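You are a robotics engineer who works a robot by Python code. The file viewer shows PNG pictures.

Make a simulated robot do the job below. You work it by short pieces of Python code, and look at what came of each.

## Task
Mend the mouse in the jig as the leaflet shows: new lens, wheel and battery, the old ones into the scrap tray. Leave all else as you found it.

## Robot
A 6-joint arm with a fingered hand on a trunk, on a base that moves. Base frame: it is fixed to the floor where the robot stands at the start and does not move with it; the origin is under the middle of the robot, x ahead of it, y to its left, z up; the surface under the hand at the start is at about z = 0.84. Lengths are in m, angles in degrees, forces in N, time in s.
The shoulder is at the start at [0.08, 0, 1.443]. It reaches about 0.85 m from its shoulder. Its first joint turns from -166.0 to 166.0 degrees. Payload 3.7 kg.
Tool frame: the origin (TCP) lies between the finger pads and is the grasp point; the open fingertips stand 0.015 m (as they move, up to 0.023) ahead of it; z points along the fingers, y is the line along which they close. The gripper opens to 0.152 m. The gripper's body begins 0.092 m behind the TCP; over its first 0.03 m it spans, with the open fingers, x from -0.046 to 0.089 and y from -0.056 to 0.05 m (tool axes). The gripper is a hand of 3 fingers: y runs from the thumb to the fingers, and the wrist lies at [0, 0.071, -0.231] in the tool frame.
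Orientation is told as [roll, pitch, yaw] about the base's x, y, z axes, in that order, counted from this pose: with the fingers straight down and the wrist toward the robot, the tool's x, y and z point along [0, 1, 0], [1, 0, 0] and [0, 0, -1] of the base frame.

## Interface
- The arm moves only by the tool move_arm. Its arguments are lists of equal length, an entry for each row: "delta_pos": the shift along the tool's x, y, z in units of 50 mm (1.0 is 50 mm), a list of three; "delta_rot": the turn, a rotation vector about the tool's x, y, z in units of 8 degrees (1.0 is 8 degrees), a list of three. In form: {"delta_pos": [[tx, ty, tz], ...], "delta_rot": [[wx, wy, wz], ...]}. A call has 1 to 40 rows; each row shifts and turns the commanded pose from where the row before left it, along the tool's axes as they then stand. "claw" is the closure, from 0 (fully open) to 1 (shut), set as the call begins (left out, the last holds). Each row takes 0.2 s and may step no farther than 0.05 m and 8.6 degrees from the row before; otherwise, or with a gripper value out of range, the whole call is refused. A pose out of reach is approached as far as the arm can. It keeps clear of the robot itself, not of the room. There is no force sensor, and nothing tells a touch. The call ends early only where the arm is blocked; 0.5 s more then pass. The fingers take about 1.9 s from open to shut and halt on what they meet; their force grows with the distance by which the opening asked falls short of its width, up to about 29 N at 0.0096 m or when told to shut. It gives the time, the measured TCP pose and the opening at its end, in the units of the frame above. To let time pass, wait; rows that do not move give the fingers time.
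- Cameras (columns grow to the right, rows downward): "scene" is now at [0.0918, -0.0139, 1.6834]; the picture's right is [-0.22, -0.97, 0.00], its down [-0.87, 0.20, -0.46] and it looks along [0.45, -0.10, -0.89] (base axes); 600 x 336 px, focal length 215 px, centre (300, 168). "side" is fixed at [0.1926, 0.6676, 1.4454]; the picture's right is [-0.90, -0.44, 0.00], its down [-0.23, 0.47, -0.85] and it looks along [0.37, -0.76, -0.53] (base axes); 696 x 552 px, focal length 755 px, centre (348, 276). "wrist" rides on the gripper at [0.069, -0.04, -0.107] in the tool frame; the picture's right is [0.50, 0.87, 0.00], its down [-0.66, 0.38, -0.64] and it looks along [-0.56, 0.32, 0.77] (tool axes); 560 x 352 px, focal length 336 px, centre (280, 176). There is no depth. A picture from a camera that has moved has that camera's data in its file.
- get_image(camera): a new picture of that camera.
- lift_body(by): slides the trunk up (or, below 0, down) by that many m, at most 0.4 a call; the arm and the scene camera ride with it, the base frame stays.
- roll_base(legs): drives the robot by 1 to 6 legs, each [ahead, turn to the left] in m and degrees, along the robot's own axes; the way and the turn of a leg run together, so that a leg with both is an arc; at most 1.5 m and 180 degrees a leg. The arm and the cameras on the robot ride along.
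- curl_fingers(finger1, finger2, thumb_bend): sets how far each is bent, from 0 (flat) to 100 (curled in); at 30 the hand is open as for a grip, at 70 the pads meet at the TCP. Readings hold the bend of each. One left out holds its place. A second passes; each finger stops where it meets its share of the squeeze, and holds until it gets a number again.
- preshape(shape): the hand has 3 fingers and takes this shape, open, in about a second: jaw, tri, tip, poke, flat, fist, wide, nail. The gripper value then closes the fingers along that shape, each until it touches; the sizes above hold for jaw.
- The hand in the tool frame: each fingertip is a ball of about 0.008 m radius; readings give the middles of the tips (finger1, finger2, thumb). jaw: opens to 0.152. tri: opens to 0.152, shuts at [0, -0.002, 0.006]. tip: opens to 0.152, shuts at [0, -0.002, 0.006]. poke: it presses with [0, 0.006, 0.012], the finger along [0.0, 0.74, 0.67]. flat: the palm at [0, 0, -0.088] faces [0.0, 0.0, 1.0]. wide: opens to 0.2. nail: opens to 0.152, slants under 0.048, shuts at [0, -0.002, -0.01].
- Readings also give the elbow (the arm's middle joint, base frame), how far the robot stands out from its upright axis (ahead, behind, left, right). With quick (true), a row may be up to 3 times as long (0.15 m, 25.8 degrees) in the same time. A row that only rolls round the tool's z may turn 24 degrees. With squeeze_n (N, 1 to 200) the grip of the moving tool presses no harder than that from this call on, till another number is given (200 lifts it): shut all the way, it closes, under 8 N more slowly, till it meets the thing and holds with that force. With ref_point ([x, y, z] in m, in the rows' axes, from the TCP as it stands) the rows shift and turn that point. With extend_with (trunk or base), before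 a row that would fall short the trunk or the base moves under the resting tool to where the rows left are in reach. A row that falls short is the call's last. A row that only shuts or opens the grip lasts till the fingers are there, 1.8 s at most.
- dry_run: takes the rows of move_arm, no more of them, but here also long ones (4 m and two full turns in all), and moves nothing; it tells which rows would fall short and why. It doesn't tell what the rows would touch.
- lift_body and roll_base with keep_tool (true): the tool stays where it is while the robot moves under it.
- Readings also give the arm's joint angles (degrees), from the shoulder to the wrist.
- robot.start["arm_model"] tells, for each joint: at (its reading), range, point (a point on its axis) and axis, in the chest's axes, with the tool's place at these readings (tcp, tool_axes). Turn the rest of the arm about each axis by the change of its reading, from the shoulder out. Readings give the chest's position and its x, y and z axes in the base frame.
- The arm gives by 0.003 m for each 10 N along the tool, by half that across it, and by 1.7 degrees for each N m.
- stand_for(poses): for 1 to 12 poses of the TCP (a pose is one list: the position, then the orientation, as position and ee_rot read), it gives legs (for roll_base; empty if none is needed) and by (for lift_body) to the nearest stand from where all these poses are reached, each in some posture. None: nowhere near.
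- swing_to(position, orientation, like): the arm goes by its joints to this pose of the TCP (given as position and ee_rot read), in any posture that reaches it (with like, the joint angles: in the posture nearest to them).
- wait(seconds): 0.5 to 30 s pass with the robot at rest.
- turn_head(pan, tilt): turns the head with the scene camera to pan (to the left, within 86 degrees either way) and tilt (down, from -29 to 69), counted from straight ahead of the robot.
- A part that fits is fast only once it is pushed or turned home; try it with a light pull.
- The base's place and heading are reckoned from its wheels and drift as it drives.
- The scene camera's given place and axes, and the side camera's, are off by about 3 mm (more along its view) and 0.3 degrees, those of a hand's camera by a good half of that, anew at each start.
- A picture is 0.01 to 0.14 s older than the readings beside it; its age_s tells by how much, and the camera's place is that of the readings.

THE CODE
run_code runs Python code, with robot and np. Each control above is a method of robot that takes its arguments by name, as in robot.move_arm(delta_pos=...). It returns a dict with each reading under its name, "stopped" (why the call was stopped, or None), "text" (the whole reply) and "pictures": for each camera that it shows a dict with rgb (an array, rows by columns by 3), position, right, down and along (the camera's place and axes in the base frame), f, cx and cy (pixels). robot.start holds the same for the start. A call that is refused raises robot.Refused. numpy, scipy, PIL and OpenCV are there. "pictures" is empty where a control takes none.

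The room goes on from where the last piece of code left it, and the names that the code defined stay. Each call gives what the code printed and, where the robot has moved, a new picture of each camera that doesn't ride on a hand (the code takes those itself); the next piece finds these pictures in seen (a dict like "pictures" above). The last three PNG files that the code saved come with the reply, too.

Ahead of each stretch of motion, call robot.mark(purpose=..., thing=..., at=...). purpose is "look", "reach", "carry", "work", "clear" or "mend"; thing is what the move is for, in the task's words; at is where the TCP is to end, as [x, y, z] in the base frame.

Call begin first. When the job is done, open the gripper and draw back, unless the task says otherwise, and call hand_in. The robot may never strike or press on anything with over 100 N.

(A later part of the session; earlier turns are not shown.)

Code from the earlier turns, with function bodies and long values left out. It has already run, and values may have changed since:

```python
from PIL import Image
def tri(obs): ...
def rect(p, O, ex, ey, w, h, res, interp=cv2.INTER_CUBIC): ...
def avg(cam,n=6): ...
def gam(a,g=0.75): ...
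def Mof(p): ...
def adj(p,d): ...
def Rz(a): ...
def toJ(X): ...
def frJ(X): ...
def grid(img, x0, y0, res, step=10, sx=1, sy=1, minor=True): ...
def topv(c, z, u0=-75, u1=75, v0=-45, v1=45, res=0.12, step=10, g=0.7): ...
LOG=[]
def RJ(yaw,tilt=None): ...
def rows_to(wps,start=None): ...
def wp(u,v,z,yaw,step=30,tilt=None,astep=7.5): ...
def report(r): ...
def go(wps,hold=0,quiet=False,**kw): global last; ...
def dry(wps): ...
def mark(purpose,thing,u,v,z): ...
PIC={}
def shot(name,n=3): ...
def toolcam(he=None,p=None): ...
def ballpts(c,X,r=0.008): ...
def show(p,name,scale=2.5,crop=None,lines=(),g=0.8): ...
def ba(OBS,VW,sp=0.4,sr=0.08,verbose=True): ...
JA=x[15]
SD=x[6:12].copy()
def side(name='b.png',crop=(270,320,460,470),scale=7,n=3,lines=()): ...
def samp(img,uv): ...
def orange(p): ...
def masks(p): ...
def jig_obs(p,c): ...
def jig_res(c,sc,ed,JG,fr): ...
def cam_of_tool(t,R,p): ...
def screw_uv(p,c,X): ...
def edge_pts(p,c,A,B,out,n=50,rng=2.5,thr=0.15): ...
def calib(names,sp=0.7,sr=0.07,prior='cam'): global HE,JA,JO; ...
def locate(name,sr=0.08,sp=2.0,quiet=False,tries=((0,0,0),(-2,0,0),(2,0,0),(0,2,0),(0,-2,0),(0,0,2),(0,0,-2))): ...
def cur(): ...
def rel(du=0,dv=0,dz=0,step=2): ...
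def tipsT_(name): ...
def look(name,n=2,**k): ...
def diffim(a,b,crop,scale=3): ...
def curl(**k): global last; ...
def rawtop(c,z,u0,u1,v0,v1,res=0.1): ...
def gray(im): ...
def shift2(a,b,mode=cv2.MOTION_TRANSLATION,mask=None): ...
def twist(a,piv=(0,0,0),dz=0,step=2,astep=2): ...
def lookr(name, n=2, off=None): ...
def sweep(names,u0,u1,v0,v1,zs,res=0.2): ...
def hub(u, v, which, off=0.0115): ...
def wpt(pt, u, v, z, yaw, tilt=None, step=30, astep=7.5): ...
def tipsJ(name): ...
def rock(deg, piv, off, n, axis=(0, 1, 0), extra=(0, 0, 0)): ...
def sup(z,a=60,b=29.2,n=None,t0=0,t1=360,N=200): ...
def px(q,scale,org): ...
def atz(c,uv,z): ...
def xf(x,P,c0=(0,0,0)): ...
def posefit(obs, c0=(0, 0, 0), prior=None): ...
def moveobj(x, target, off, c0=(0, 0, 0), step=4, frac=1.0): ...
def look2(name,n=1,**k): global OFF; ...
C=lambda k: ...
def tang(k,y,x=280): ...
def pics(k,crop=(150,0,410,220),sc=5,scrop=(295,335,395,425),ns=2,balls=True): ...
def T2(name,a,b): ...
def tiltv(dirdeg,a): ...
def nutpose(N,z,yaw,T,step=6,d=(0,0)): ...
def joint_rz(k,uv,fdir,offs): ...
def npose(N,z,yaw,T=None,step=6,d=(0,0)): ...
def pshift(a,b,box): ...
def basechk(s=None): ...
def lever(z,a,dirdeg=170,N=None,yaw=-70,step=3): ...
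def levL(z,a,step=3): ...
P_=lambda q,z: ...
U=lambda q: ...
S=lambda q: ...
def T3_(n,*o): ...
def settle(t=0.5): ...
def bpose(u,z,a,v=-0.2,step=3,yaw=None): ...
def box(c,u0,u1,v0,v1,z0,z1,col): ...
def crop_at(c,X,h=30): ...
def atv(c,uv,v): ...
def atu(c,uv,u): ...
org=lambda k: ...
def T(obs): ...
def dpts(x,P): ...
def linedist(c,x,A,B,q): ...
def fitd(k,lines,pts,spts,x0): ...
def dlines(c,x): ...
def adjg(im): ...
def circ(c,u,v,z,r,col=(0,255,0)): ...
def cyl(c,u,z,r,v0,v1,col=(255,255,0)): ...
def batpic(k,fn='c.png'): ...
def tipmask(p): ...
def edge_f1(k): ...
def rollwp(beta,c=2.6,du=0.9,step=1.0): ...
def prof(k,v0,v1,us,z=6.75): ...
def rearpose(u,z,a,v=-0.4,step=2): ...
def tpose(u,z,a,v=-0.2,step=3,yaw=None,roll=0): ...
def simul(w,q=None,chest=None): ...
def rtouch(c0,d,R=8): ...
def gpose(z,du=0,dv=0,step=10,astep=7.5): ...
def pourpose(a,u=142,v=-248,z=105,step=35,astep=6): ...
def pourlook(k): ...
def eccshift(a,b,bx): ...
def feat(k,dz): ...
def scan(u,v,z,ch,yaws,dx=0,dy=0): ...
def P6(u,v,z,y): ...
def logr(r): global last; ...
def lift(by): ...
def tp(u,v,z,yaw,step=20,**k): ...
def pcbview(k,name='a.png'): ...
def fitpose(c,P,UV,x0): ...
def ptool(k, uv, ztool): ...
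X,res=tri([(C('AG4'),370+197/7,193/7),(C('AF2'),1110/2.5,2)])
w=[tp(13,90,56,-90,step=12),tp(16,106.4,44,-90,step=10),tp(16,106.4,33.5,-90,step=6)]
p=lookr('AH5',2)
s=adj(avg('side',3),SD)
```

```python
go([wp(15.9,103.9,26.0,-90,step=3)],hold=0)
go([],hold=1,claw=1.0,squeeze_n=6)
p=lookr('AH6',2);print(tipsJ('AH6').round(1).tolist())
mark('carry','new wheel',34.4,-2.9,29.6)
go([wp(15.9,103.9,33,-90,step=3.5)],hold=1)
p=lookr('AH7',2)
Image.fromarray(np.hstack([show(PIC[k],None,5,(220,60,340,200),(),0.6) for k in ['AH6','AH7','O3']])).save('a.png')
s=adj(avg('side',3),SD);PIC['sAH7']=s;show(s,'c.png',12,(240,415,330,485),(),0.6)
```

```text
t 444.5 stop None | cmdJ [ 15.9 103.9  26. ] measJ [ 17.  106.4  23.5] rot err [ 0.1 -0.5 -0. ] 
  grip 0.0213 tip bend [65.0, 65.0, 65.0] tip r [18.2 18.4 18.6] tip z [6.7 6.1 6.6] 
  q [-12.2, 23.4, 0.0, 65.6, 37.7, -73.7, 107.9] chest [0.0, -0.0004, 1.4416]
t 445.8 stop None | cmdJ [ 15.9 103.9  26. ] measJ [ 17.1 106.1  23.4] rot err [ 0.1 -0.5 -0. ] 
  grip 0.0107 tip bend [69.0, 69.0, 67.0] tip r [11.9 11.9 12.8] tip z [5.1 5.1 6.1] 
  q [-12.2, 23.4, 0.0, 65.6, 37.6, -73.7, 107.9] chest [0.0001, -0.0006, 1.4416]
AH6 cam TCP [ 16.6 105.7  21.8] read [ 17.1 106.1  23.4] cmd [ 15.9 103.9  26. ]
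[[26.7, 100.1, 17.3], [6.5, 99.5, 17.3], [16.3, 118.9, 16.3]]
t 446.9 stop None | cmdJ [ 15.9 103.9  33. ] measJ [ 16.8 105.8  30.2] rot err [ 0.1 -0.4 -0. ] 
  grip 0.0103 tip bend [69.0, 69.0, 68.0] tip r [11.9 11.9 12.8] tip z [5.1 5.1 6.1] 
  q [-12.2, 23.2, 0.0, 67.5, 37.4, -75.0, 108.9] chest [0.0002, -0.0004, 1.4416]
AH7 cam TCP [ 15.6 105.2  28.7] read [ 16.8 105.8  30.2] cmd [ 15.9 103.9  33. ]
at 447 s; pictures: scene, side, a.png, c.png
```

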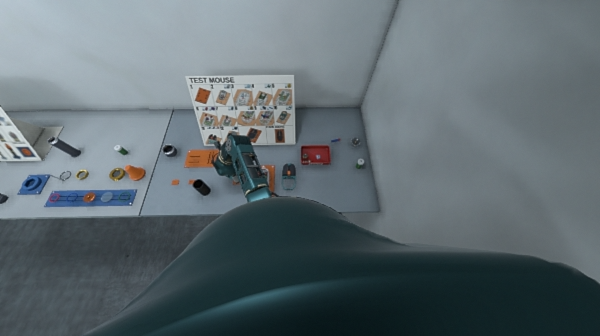

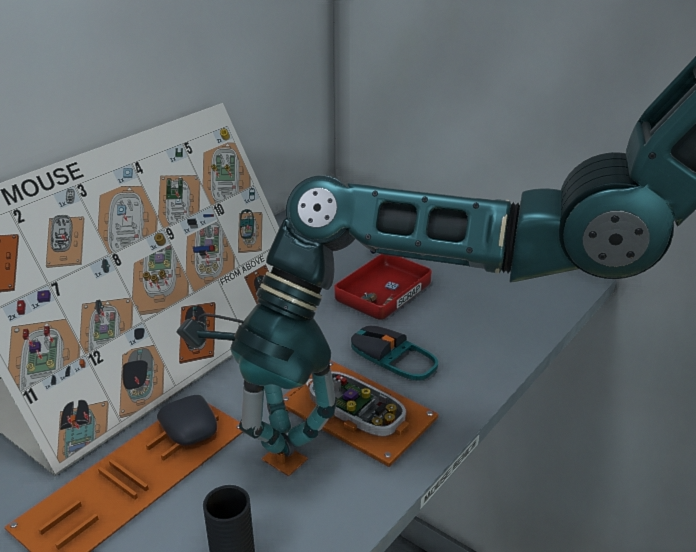

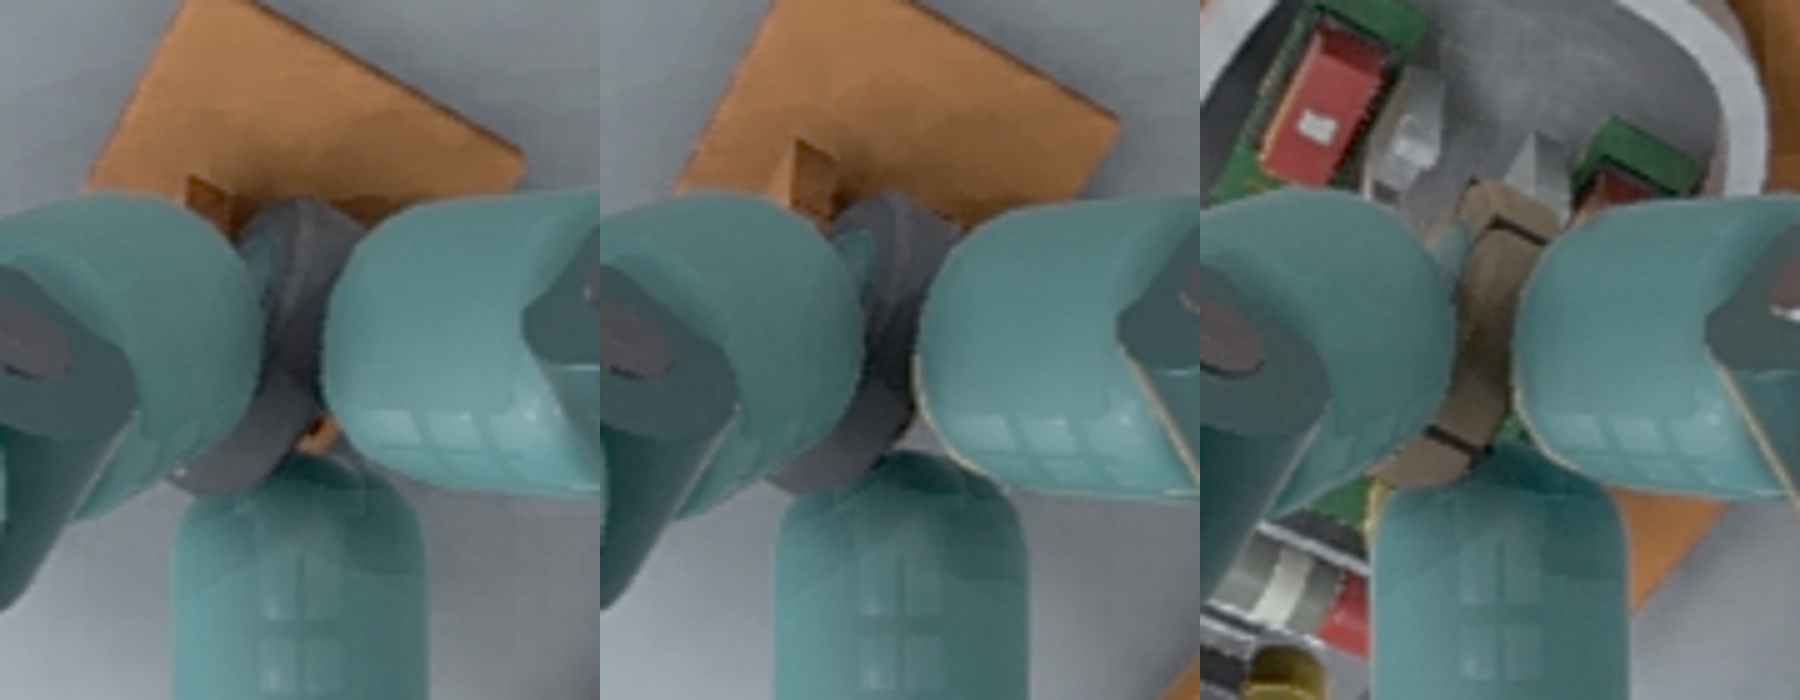

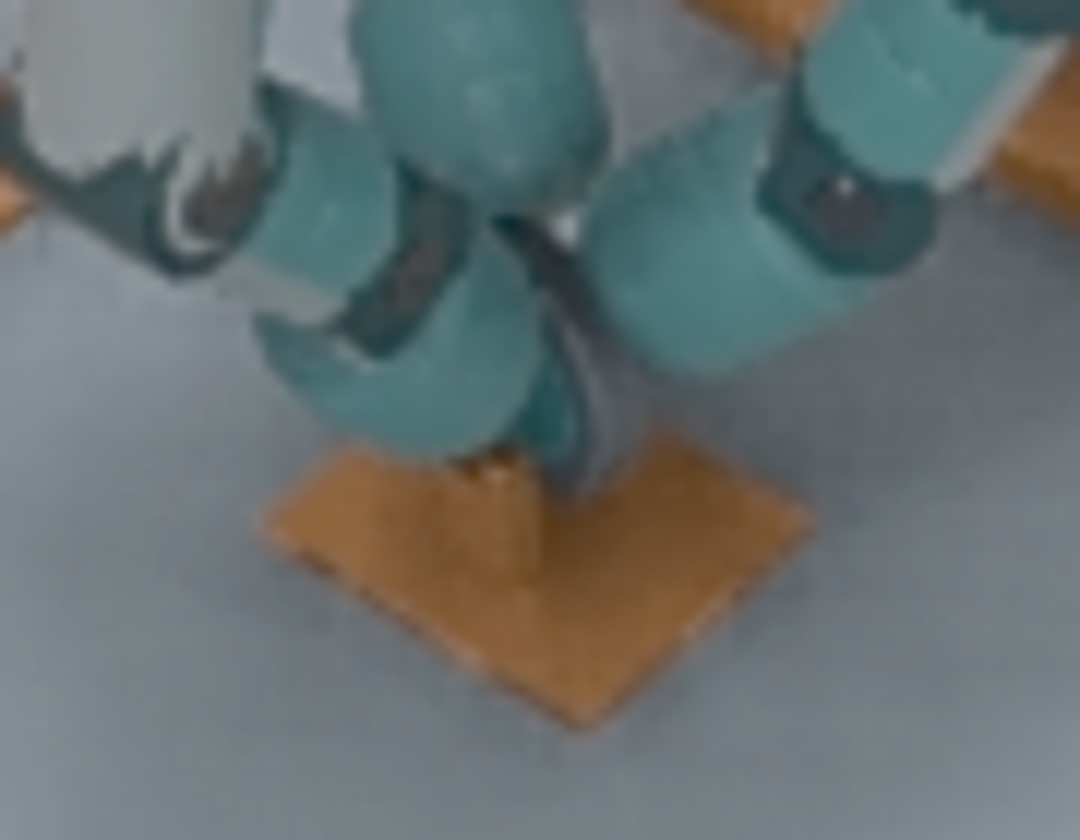

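```python
OF=np.array([-0.4,2.7,-3.2])
go([tp(17,103,46,-90,step=9),tp(22,80,54,-90,step=20),tp(34,8,54,-90,step=25),tp(34.4,-2,50,-90,step=8)],hold=1)
p=look2('AH8',3)
Image.fromarray(np.hstack([topv(C(k),17.5,20,55,-18,18,res=0.045,step=5,g=0.6) for k in ('AH8','O3')])).save('b.png')
Image.fromarray(np.hstack([show(PIC[k],None,5,(220,60,340,200),(),0.6) for k in ['AH7','AH8','O3']])).save('a.png')
s=adj(avg('side',3),SD);PIC['sAH8']=s
Image.fromarray(np.hstack([show(q,None,11,(295,340,375,420),(),0.6) for q in (s,PIC['sO3'])])).save('c.png')
```

```text
t 449.1 stop None | cmdJ [34.8 -4.7 53.2] measJ [35.5 -2.  50.6] rot err [ 0.2 -0.4 -0. ] 
  grip 0.0 tip bend [70.0, 70.0, 70.0] tip r [7.9 7.8 6.5] tip z [6.3 6.1 5.8] 
  q [2.7, 20.2, 0.0, 76.6, 39.5, -89.1, 101.1] chest [0.0001, -0.0005, 1.4416]
AH8 cmd [34.8 -4.7 53.2] true [33.47 -2.03 49.55] true-cmd [-1.33  2.67 -3.65] rot [ 0.01 -0.41 -0.08] n 1 93 rms 0.28
[[40.5, -5.6, 43.3], [26.6, -5.6, 43.4], [34.0, 4.5, 43.8]]
[[40.5, -5.6, 43.3], [26.6, -5.6, 43.4], [34.0, 4.5, 43.8]]
at 449 s; pictures: scene, side, b.png, a.png, c.png
```

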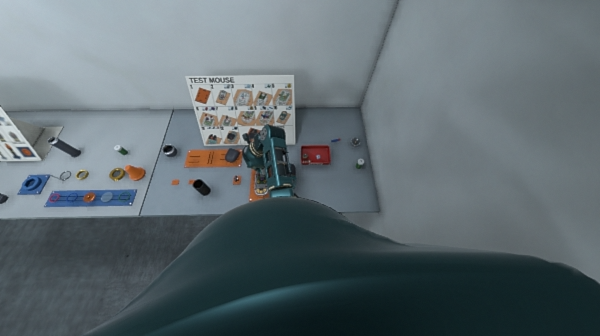

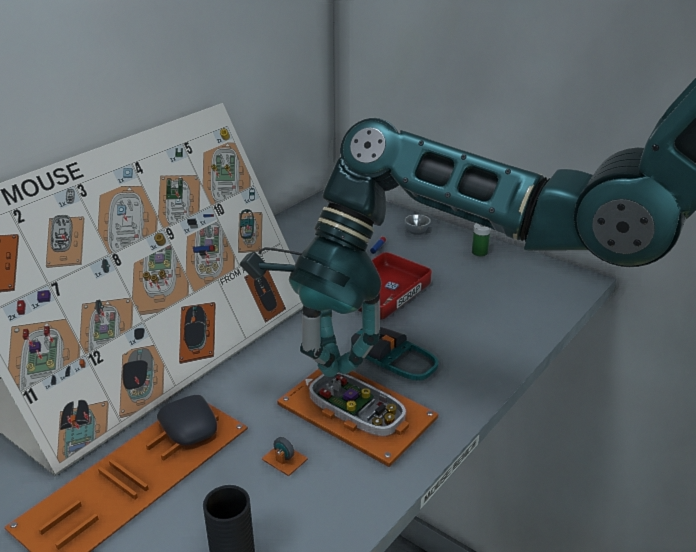

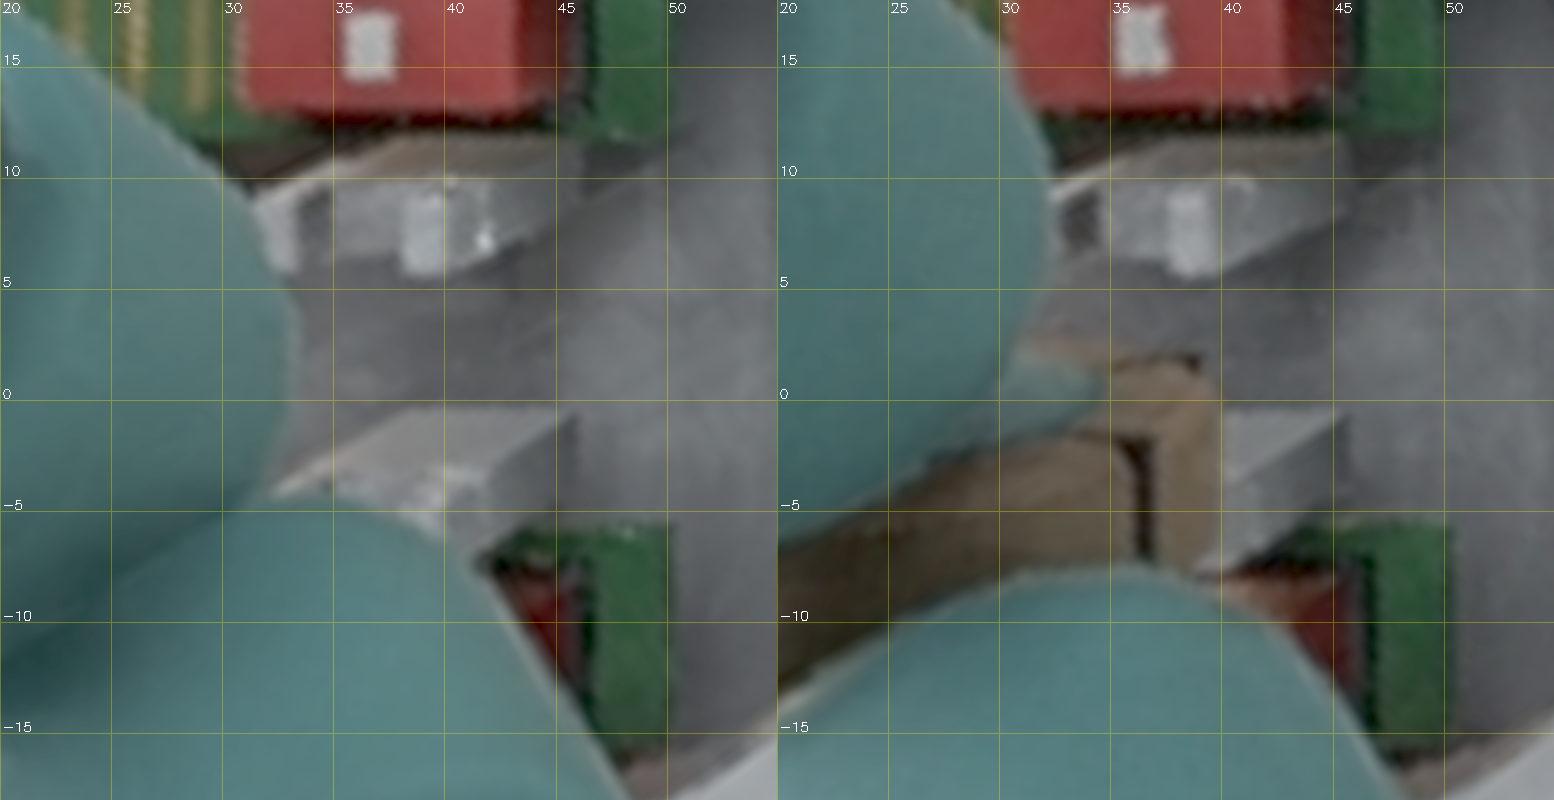

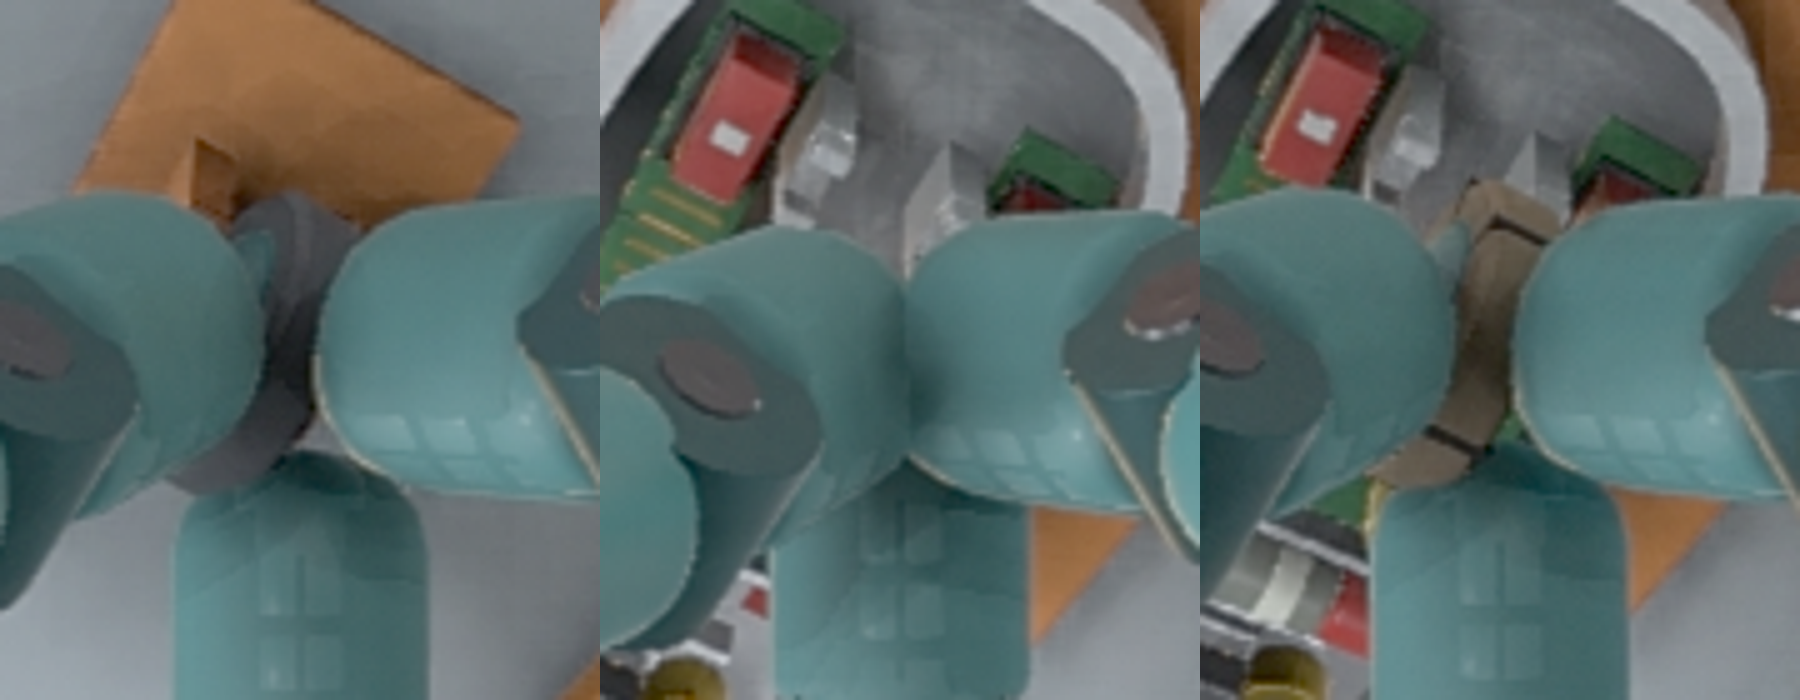

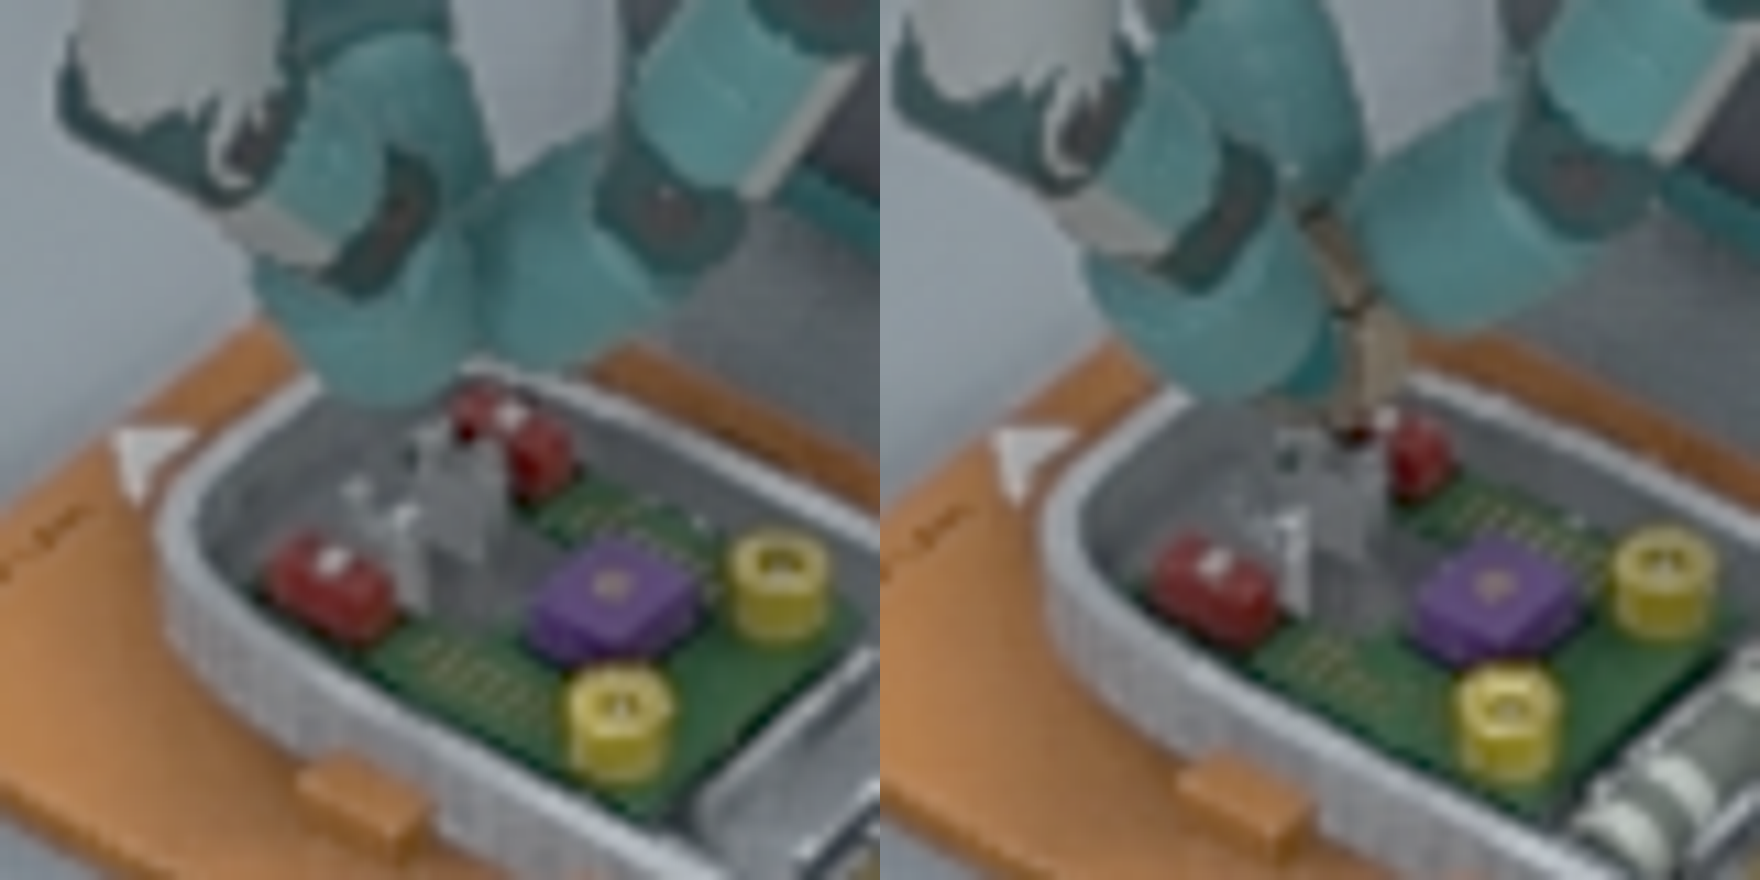

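```python
s=adj(avg('side',5),SD)
Image.fromarray(np.hstack([show(q,None,17,(262,430,310,478),(),0.7) for q in (s,PIC['sAH3'])])).save('a.png')
def reltop(k,dz,r=18):
    t=toJ(PIC[k]['tool'][0]);im=rect(C(k),frJ([t[0]-r,t[1]+r,t[2]+dz]),Rz(JA)[:,0],-Rz(JA)[:,1],2*r*1e-3,2*r*1e-3,0.06e-3)
    return grid(gam(im,0.55),-r,r,0.06,5,1,-1)
Image.fromarray(np.vstack([np.hstack([reltop('O1',-25.6),reltop('O2',-14.6),reltop('O3',-14.6)]),np.hstack([reltop('AH5',-13.8),reltop('AH6',-14.6),reltop('AH7',-14.6)])])).save('b.png')
for l in LOG:
    r=l[2]
    if 140<r['clock']<200:
        f=np.array(r['fingertips'])*1e3
        print(round(r['clock'],1),r.get('shape'),round(r['grip_width']*1e3,1),np.hypot(f[:,0],f[:,1]).round(1),f[:,2].round(1),toJ(r['position']).round(1))
```

```text
140.2 fingers 53.8 [41.4 10.2 36.5] [8.8 6.1 4.6] [  13.8 -113.    32.3]
141.4 fingers 53.8 [41.4 10.2 36.5] [8.8 6.1 4.6] [  16.2 -113.5    7.6]
142.5 fingers 64.8 [45.6 10.6 48. ] [5.8 5.8 6.1] [  16.1 -113.5    7.8]
143.4 fingers 64.8 [45.7 10.6 48. ] [6.  5.8 6.1] [  14.3 -113.3   45.5]
144.8 jaw 83.2 [49.4 49.1 49.7] [6.  6.2 5.3] [35.  -0.4 56.6]
147.9 nail 41.6 [23.5 22.2 28.9] [-10.4  -9.9  -9.7] [34.9 -0.4 50.8]
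149.4 fingers 4.3 [12.9 15.3 10.1] [3.1 4.2 2.1] [34.9 -0.4 50.8]
150.5 fingers 11.9 [15.  17.9 16.2] [6.  5.3 6.1] [29.8 -1.3 37.5]
152.0 fingers 11.9 [15.  16.9 16.2] [6.  6.  6.1] [28.6 -0.5 29.1]
152.8 fingers 12.0 [15.  17.7 16.2] [6.  5.8 6.1] [28.8 -0.1 30.7]
154.0 fingers 3.7 [12.  19.6 10.5] [6.8 6.4 5.9] [29.1 -1.2 30.8]
155.5 fingers 2.2 [12.  16.2  7.7] [6.8 6.3 3.2] [27.   0.  32.4]
157.0 fingers 9.9 [13.9 19.6 15.4] [6.7 4.9 5.3] [29.1 -1.4 31.1]
158.9 fingers 9.0 [13.  16.2 15.4] [7.2 6.  5.3] [30.6 -1.4 29.5]
160.2 fingers 5.9 [12.2 15.  11.5] [6.3 5.8 4.5] [30.5 -1.6 29. ]
161.5 fingers 6.7 [12.4 16.9 13.3] [5.3 6.9 4.9] [30.3 -2.4 31.2]
162.4 fingers 5.2 [13.  18.4 10.8] [7.2 6.1 4.8] [29.9  0.4 31.6]
164.4 fingers 4.8 [ 7.4 17.1 14.2] [6.  5.6 6. ] [28.8 -0.8 45.4]
166.4 nail 24.2 [16.  17.3 21.3] [-11.8 -11.2 -11.3] [36.1 -2.9 42.3]
171.8 tip 22.3 [19.  17.8 19. ] [6.6 6.7 5.7] [36.3 -3.8 40.6]
172.7 tip 22.3 [19.  17.8 19. ] [6.6 6.7 5.7] [35.9 -3.7 28.9]
174.2 tip 10.1 [ 9.8 11.6 13. ] [5.3 5.3 6.1] [35.9 -3.6 29.1]
175.7 tip 9.6 [ 9.8 11.6 13. ] [5.3 5.3 6.1] [36.9 -2.9 54.1]
178.4 tip 10.1 [ 9.8 11.6 13. ] [5.3 5.3 6.1] [ 118.9 -208.4   36.4]
179.3 tip 9.9 [10.6 11.6 13. ] [6.  5.3 6.1] [ 118.6 -207.    22.2]
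180.8 tip 30.0 [23.  23.4 24.1] [5.7 6.4 6.1] [ 118.5 -206.5   20. ]
181.6 tip 30.0 [23.  23.4 24.1] [5.7 6.4 6.1] [ 119.  -207.1   47.7]
184.0 tip 14.2 [15.  14.  15.9] [5.6 6.3 5.6] [  0.7 -14.4  35.7]
185.1 tip 14.4 [15.3 14.  15. ] [5.9 6.3 6.1] [ -0.6 -14.6  23.9]
185.8 tip 13.2 [14.9 14.  14.3] [6.3 6.3 6.2] [ -0.6 -13.9  24.8]
187.0 tip 4.5 [ 8.   6.8 10.2] [5.5 5.4 6.3] [ -0.  -13.1  24.1]
188.1 tip 3.4 [6.9 6.8 6.2] [5.1 5.4 3.6] [ -0.1 -13.3  24.7]
189.2 tip 0.0 [7.6 7.3 6.7] [6.  6.  5.8] [  0.4 -14.6  33. ]
190.2 tip 13.9 [15.6 13.6 15.3] [6.  5.2 5.9] [  0.6 -13.5  31.9]
191.2 tip 12.9 [15.6 13.7 14. ] [6.  6.1 6.5] [  0.9 -11.9  24.4]
192.6 tip 7.8 [ 8.6  7.7 10.5] [4.9 4.7 5.2] [  0.8 -12.9  24.2]
193.2 tip 6.9 [ 8.6  7.7 11.1] [4.9 4.7 4.6] [ -0.2 -12.6  25. ]
194.0 tip 8.8 [11.6 10.3 12.7] [5.9 5.2 6.8] [  0.4 -13.1  26.4]
195.1 tip 7.8 [13.1 12.  12. ] [6.3 6.5 7. ] [ -1.1 -16.9  50.4]
196.0 nail 139.0 [78.7 78.4 82.3] [8.4 8.3 6.5] [ -0.8 -16.5  50.2]
at 449 s; pictures: a.png, b.png
```

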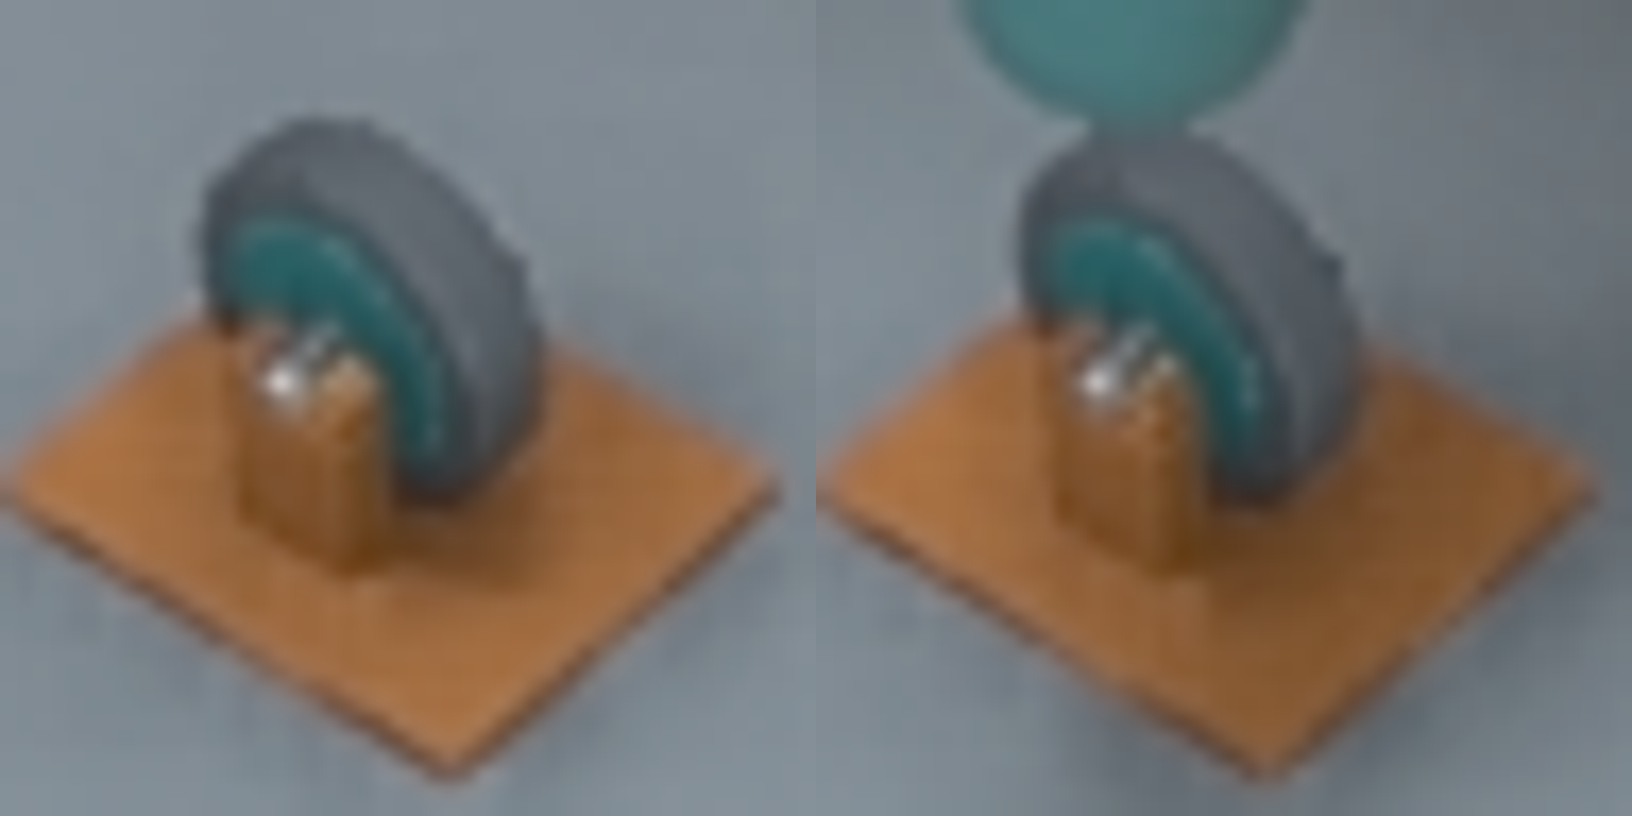

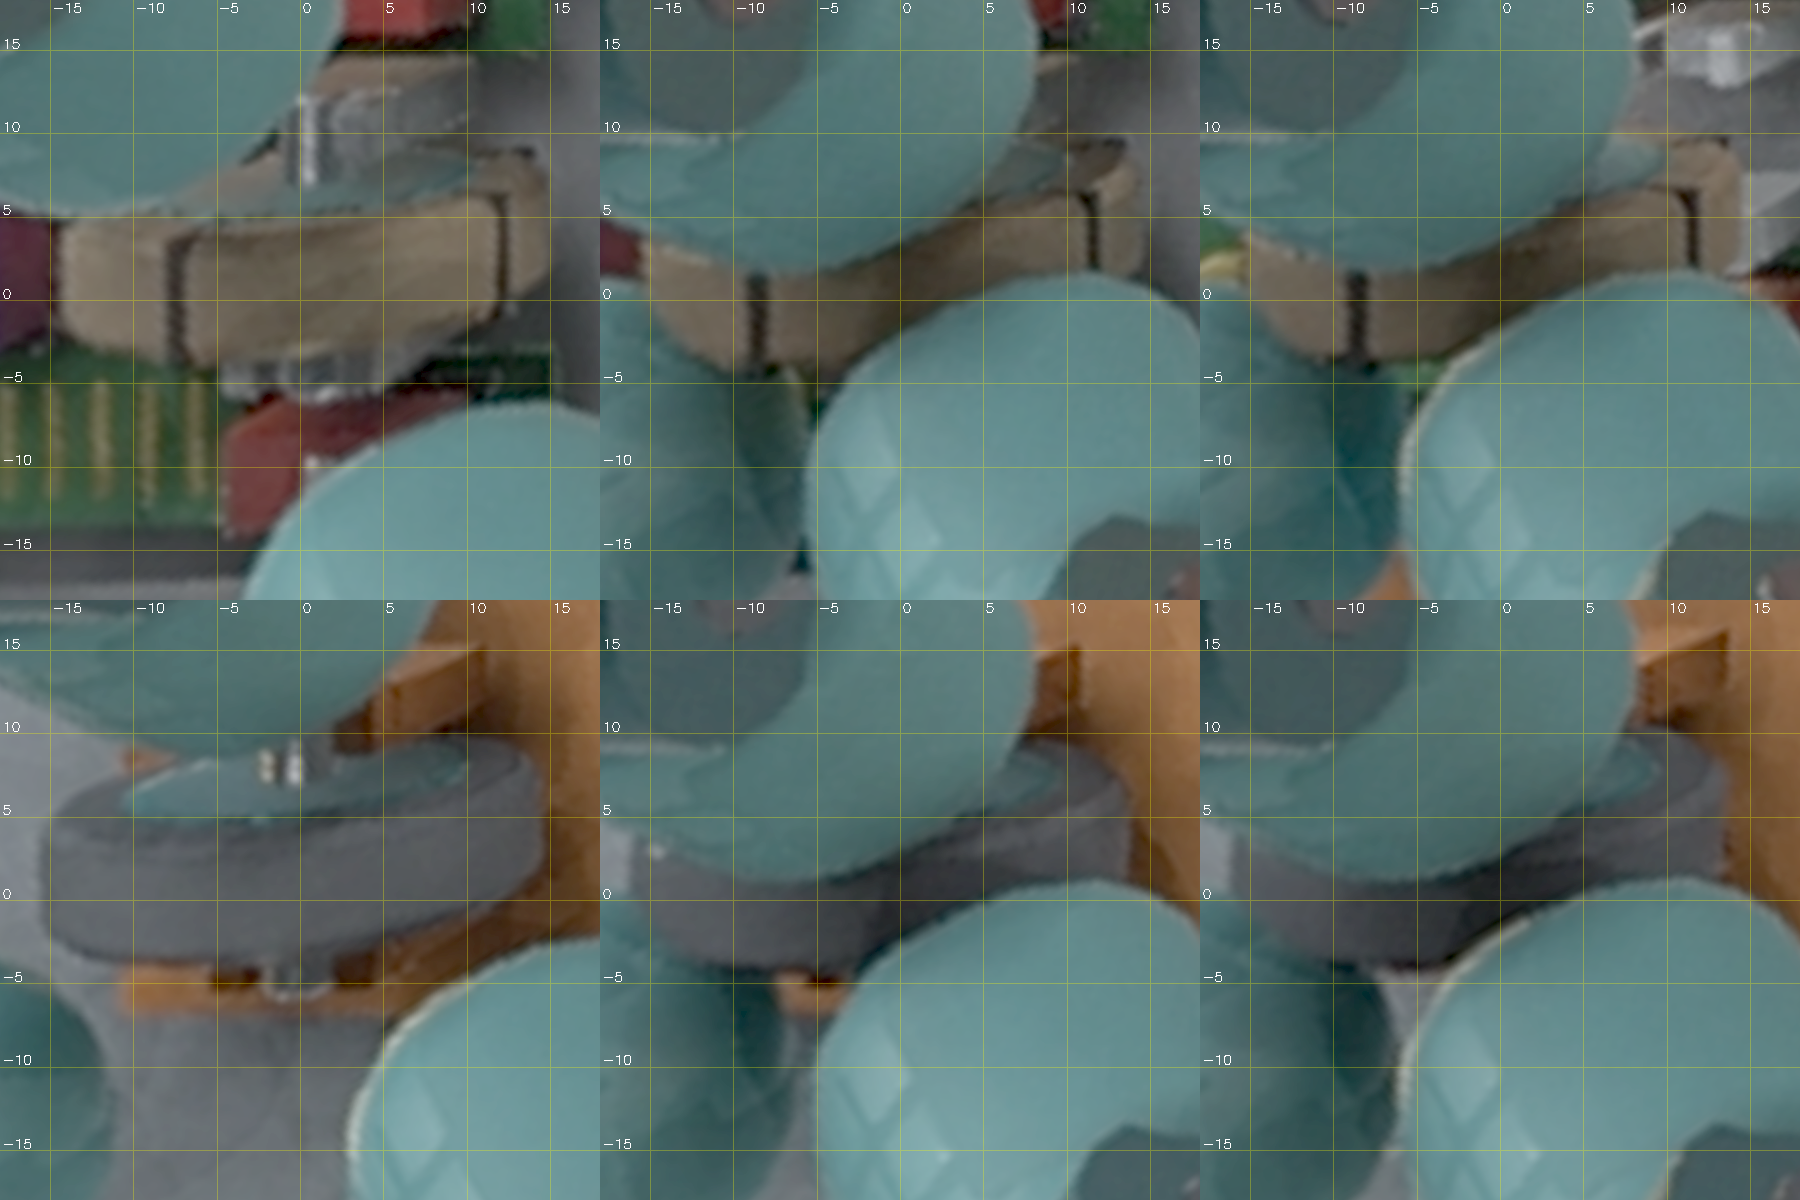

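```python
mark('mend','new wheel',15.6,103.5,23.2)
curl(finger1=70,finger2=70,thumb_bend=62)
go([wp(22,80,52,-90,step=28),wp(15.9,99.0,44,-90,step=12),wp(15.9,99.0,37,-90,step=7)],hold=1)
p=lookr('AH9',3);print(toJ(p['tool'][0]).round(2),tipsJ('AH9').round(1).tolist())
Image.fromarray(np.hstack([reltop('AH9',7.7-toJ(p['tool'][0])[2],20),reltop('AH4',7.7-34.0,20)])).save('b.png')
```

```text
t 450.4 stop None | cmdJ [34.8 -4.7 53.2] measJ [35.4 -1.9 50.7] rot err [ 0.1 -0.4 -0. ] 
  grip 0.0063 fingers bend [70.0, 70.0, 67.0] tip r [10.1  9.9 15.6] tip z [5.6 5.5 5.6] 
  q [2.6, 20.2, 0.0, 76.6, 39.4, -89.1, 101.1] chest [0.0, -0.0005, 1.4416]
t 452.3 stop None | cmdJ [15.9 99.  37. ] measJ [ 17.8 101.5  34.7] rot err [ 0.1 -0.5 -0. ] 
  grip 0.0144 fingers bend [70.0, 70.0, 62.0] tip r [10.1  9.9 23.9] tip z [5.6 5.5 7.6] 
  q [-11.7, 22.7, 0.0, 69.3, 37.3, -76.4, 109.3] chest [0.0002, -0.0005, 1.4416]
AH9 cam TCP [ 16.  101.7  33. ] read [ 17.8 101.5  34.7] cmd [15.9 99.  37. ]
[ 16.44 101.79  33.68] [[24.9, 96.3, 28.1], [8.2, 96.3, 28.2], [16.5, 125.7, 26.1]]
at 452 s; pictures: scene, side, b.png
```

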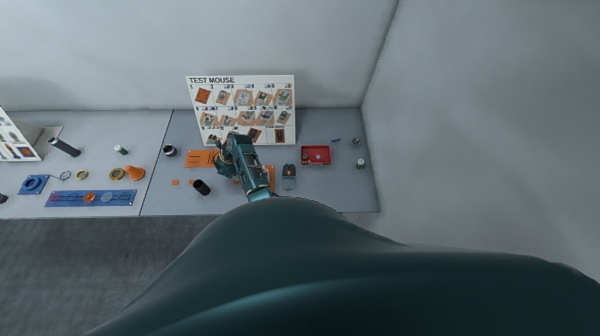

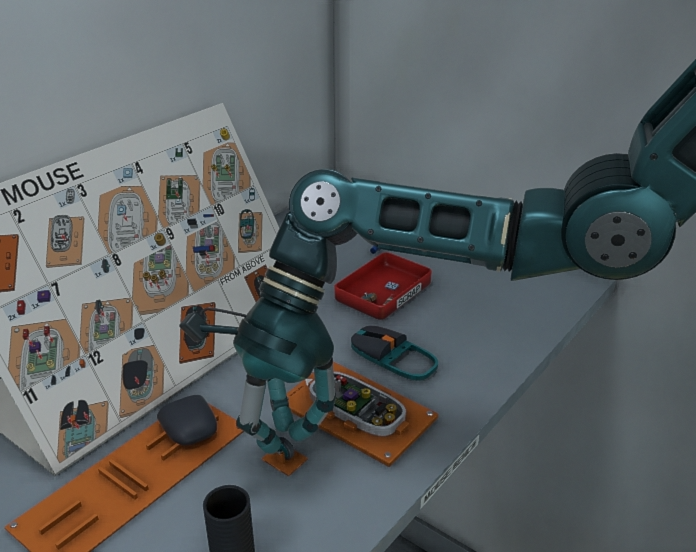

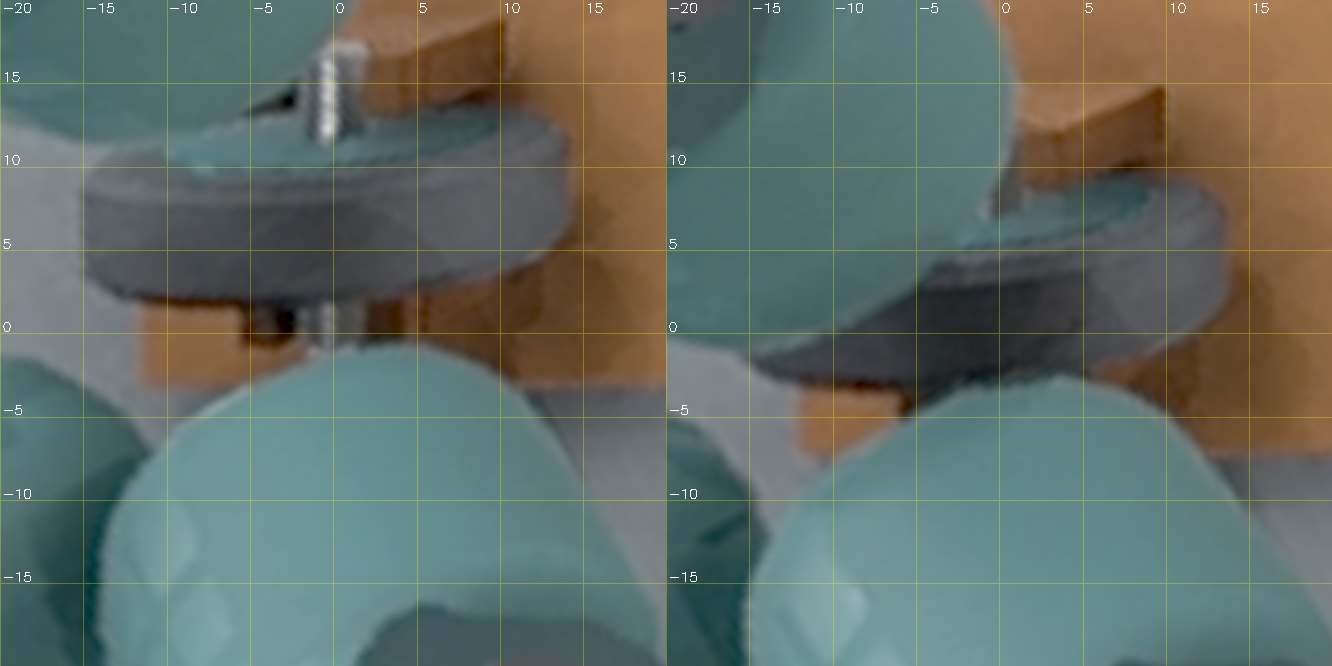

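```python
go([wp(15.8,100.2,31,-90,step=6),wp(15.8,100.4,26.2,-90,step=3),wp(15.8,101.7,25.6,-90,step=3)],hold=1)
p=lookr('AI0',1)
curl(finger1=71,finger2=71,thumb_bend=70)
p=lookr('AI1',2);print(toJ(p['tool'][0]).round(2),tipsJ('AI1').round(1).tolist())
Image.fromarray(np.hstack([reltop('AI0',-14.7,20),reltop('AI1',-14.7,20)])).save('b.png')
s=adj(avg('side',3),SD);PIC['sAI1']=s;show(s,'c.png',12,(240,415,330,485),(),0.6)
```

```text
t 453.7 stop None | cmdJ [ 15.8 101.7  25.6] measJ [ 16.9 104.4  22.3] rot err [ 0.1 -0.4 -0. ] 
  grip 0.0144 fingers bend [70.0, 70.0, 62.0] tip r [10.1  9.9 23.9] tip z [5.6 5.5 7.6] 
  q [-12.0, 23.2, 0.0, 65.8, 37.7, -73.9, 107.7] chest [0.0, -0.0004, 1.4416]
AI0 cam TCP [ 16.5 103.9  23.1] read [ 16.9 104.4  22.3] cmd [ 15.8 101.7  25.6]
t 455.0 stop None | cmdJ [ 15.8 101.7  25.6] measJ [ 17.7 104.4  24.8] rot err [ 0.2 -0.5 -0. ] 
  grip 0.0088 fingers bend [70.0, 70.0, 68.0] tip r [ 7.6  8.8 17.9] tip z [ 6.5  5.2 10.4] 
  q [-12.0, 23.2, 0.0, 66.0, 37.8, -74.0, 107.8] chest [-0.0003, -0.0004, 1.4416]
AI1 cam TCP [ 16.2 104.9  23.7] read [ 17.7 104.4  24.8] cmd [ 15.8 101.7  25.6]
[ 16.46 104.85  24.08] [[23.2, 101.2, 17.6], [8.6, 101.0, 18.9], [15.8, 122.7, 13.7]]
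at 455 s; pictures: scene, side, b.png, c.png
```

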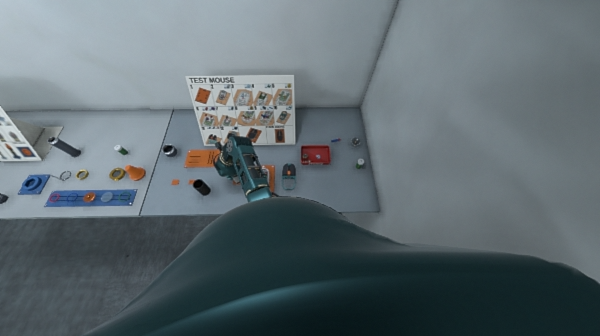

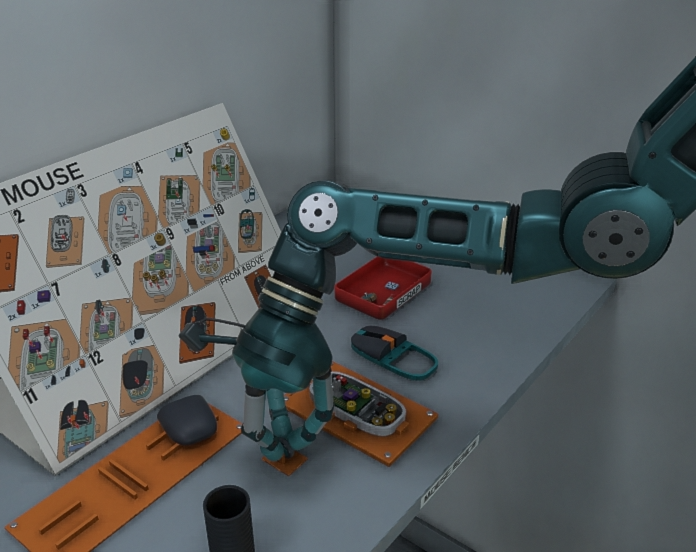

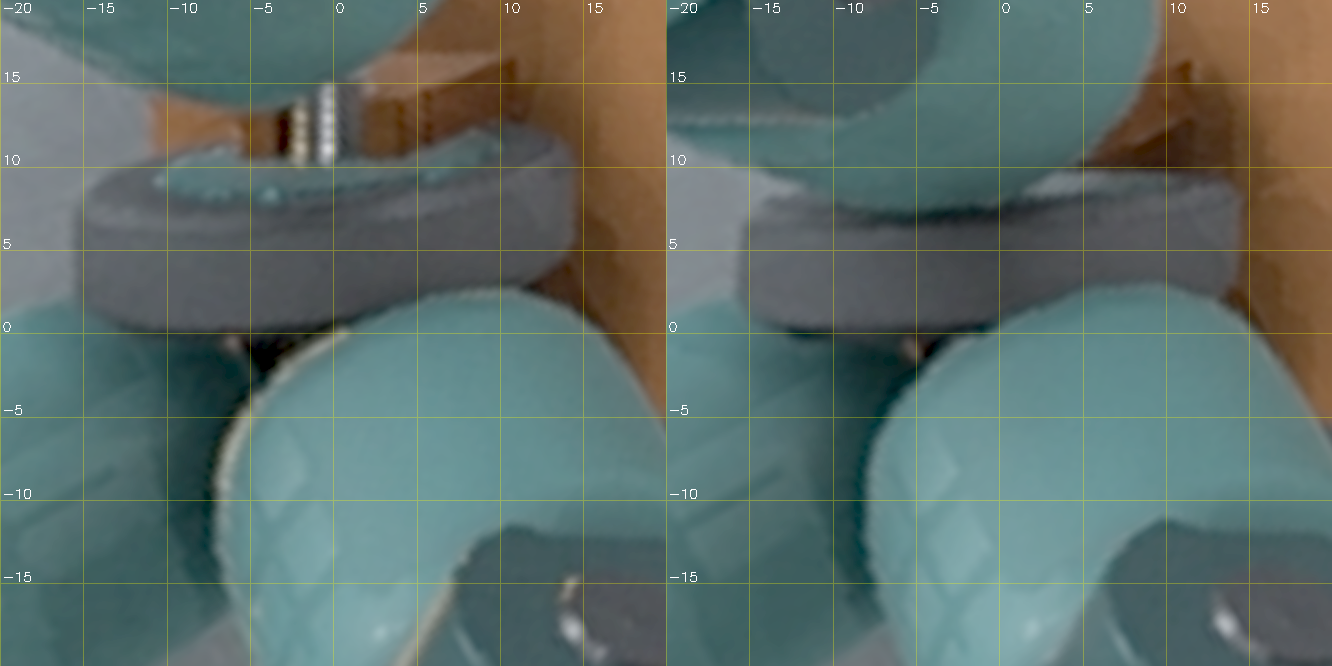

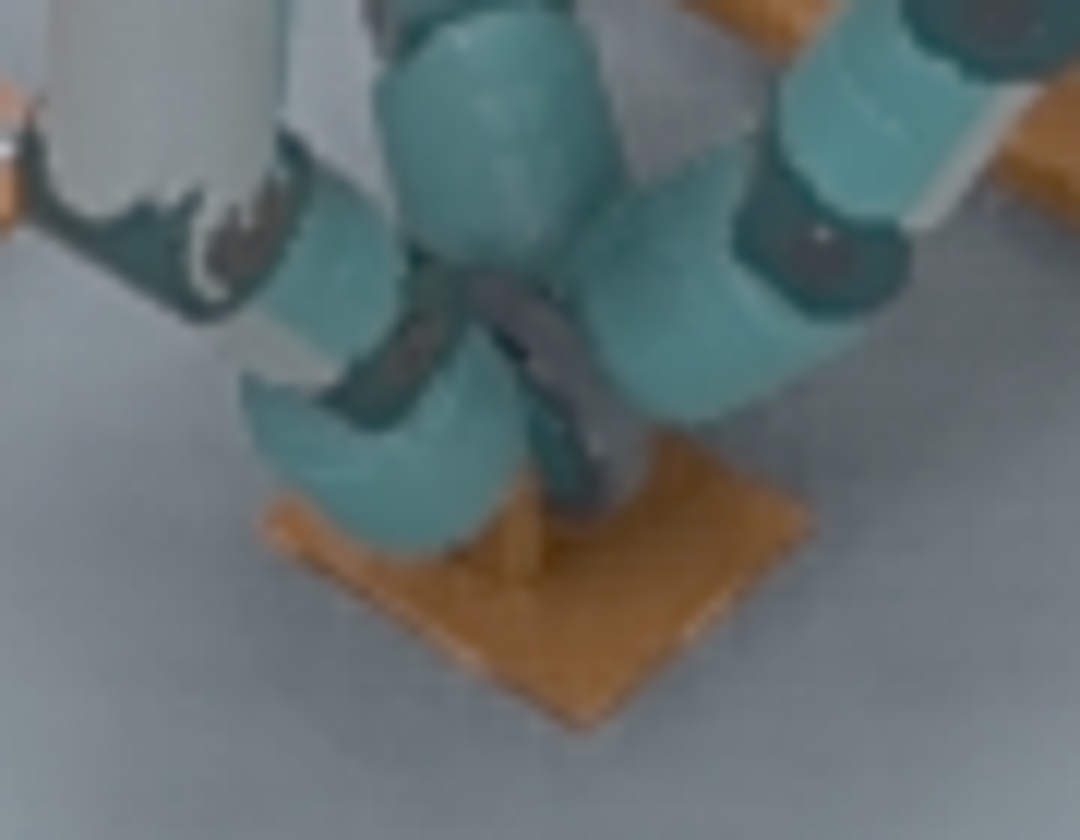

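```python
lookr('AJ0',3)
print(tipsJ('AJ0').round(1))
pics('AJ0',crop=(150,20,410,260),sc=4.5,scrop=(200,330,330,450))
print(LOG[-1][2]['text'])
```

```text
AJ0 cam TCP [ 16.2 104.9  23.7] read [ 17.7 104.4  24.8] cmd [ 15.8 101.7  25.6]
[[ 23.2 101.2  17.6]
 [  8.6 101.   18.9]
 [ 15.8 122.7  13.7]]
clock: 455.0
position: [0.5155, 0.1585, 0.8748]
ee_rot: [0.5, 0.2, -101.7]
grip_width: 0.0088
shape: fingers
bend: [70.0, 70.0, 68.0]
fingertips: [[0.0067, 0.0036, 0.0065], [-0.0079, 0.0038, 0.0052], [-0.0007, -0.0179, 0.0104]]
joint angles: [-12.0, 23.2, 0.0, 66.0, 37.8, -74.0, 107.8]
elbow: [0.247, 0.0328, 1.1411]
trunk travel left (down, up): [-0.805, 0.035]
robot x, y, heading: [0.0011, -0.0021, 0.0]
stands out: [0.617, 0.268, 0.304, 0.304]
chest position: [-0.0003, -0.0004, 1.4416]
chest axes: [[1.0, 0.0001, 0.0002], [-0.0001, 1.0, -0.0001], [-0.0002, 0.0001, 1.0]]
head pan, tilt: [-12.9, 62.8]
at 455 s; pictures: a.png, b.png
```

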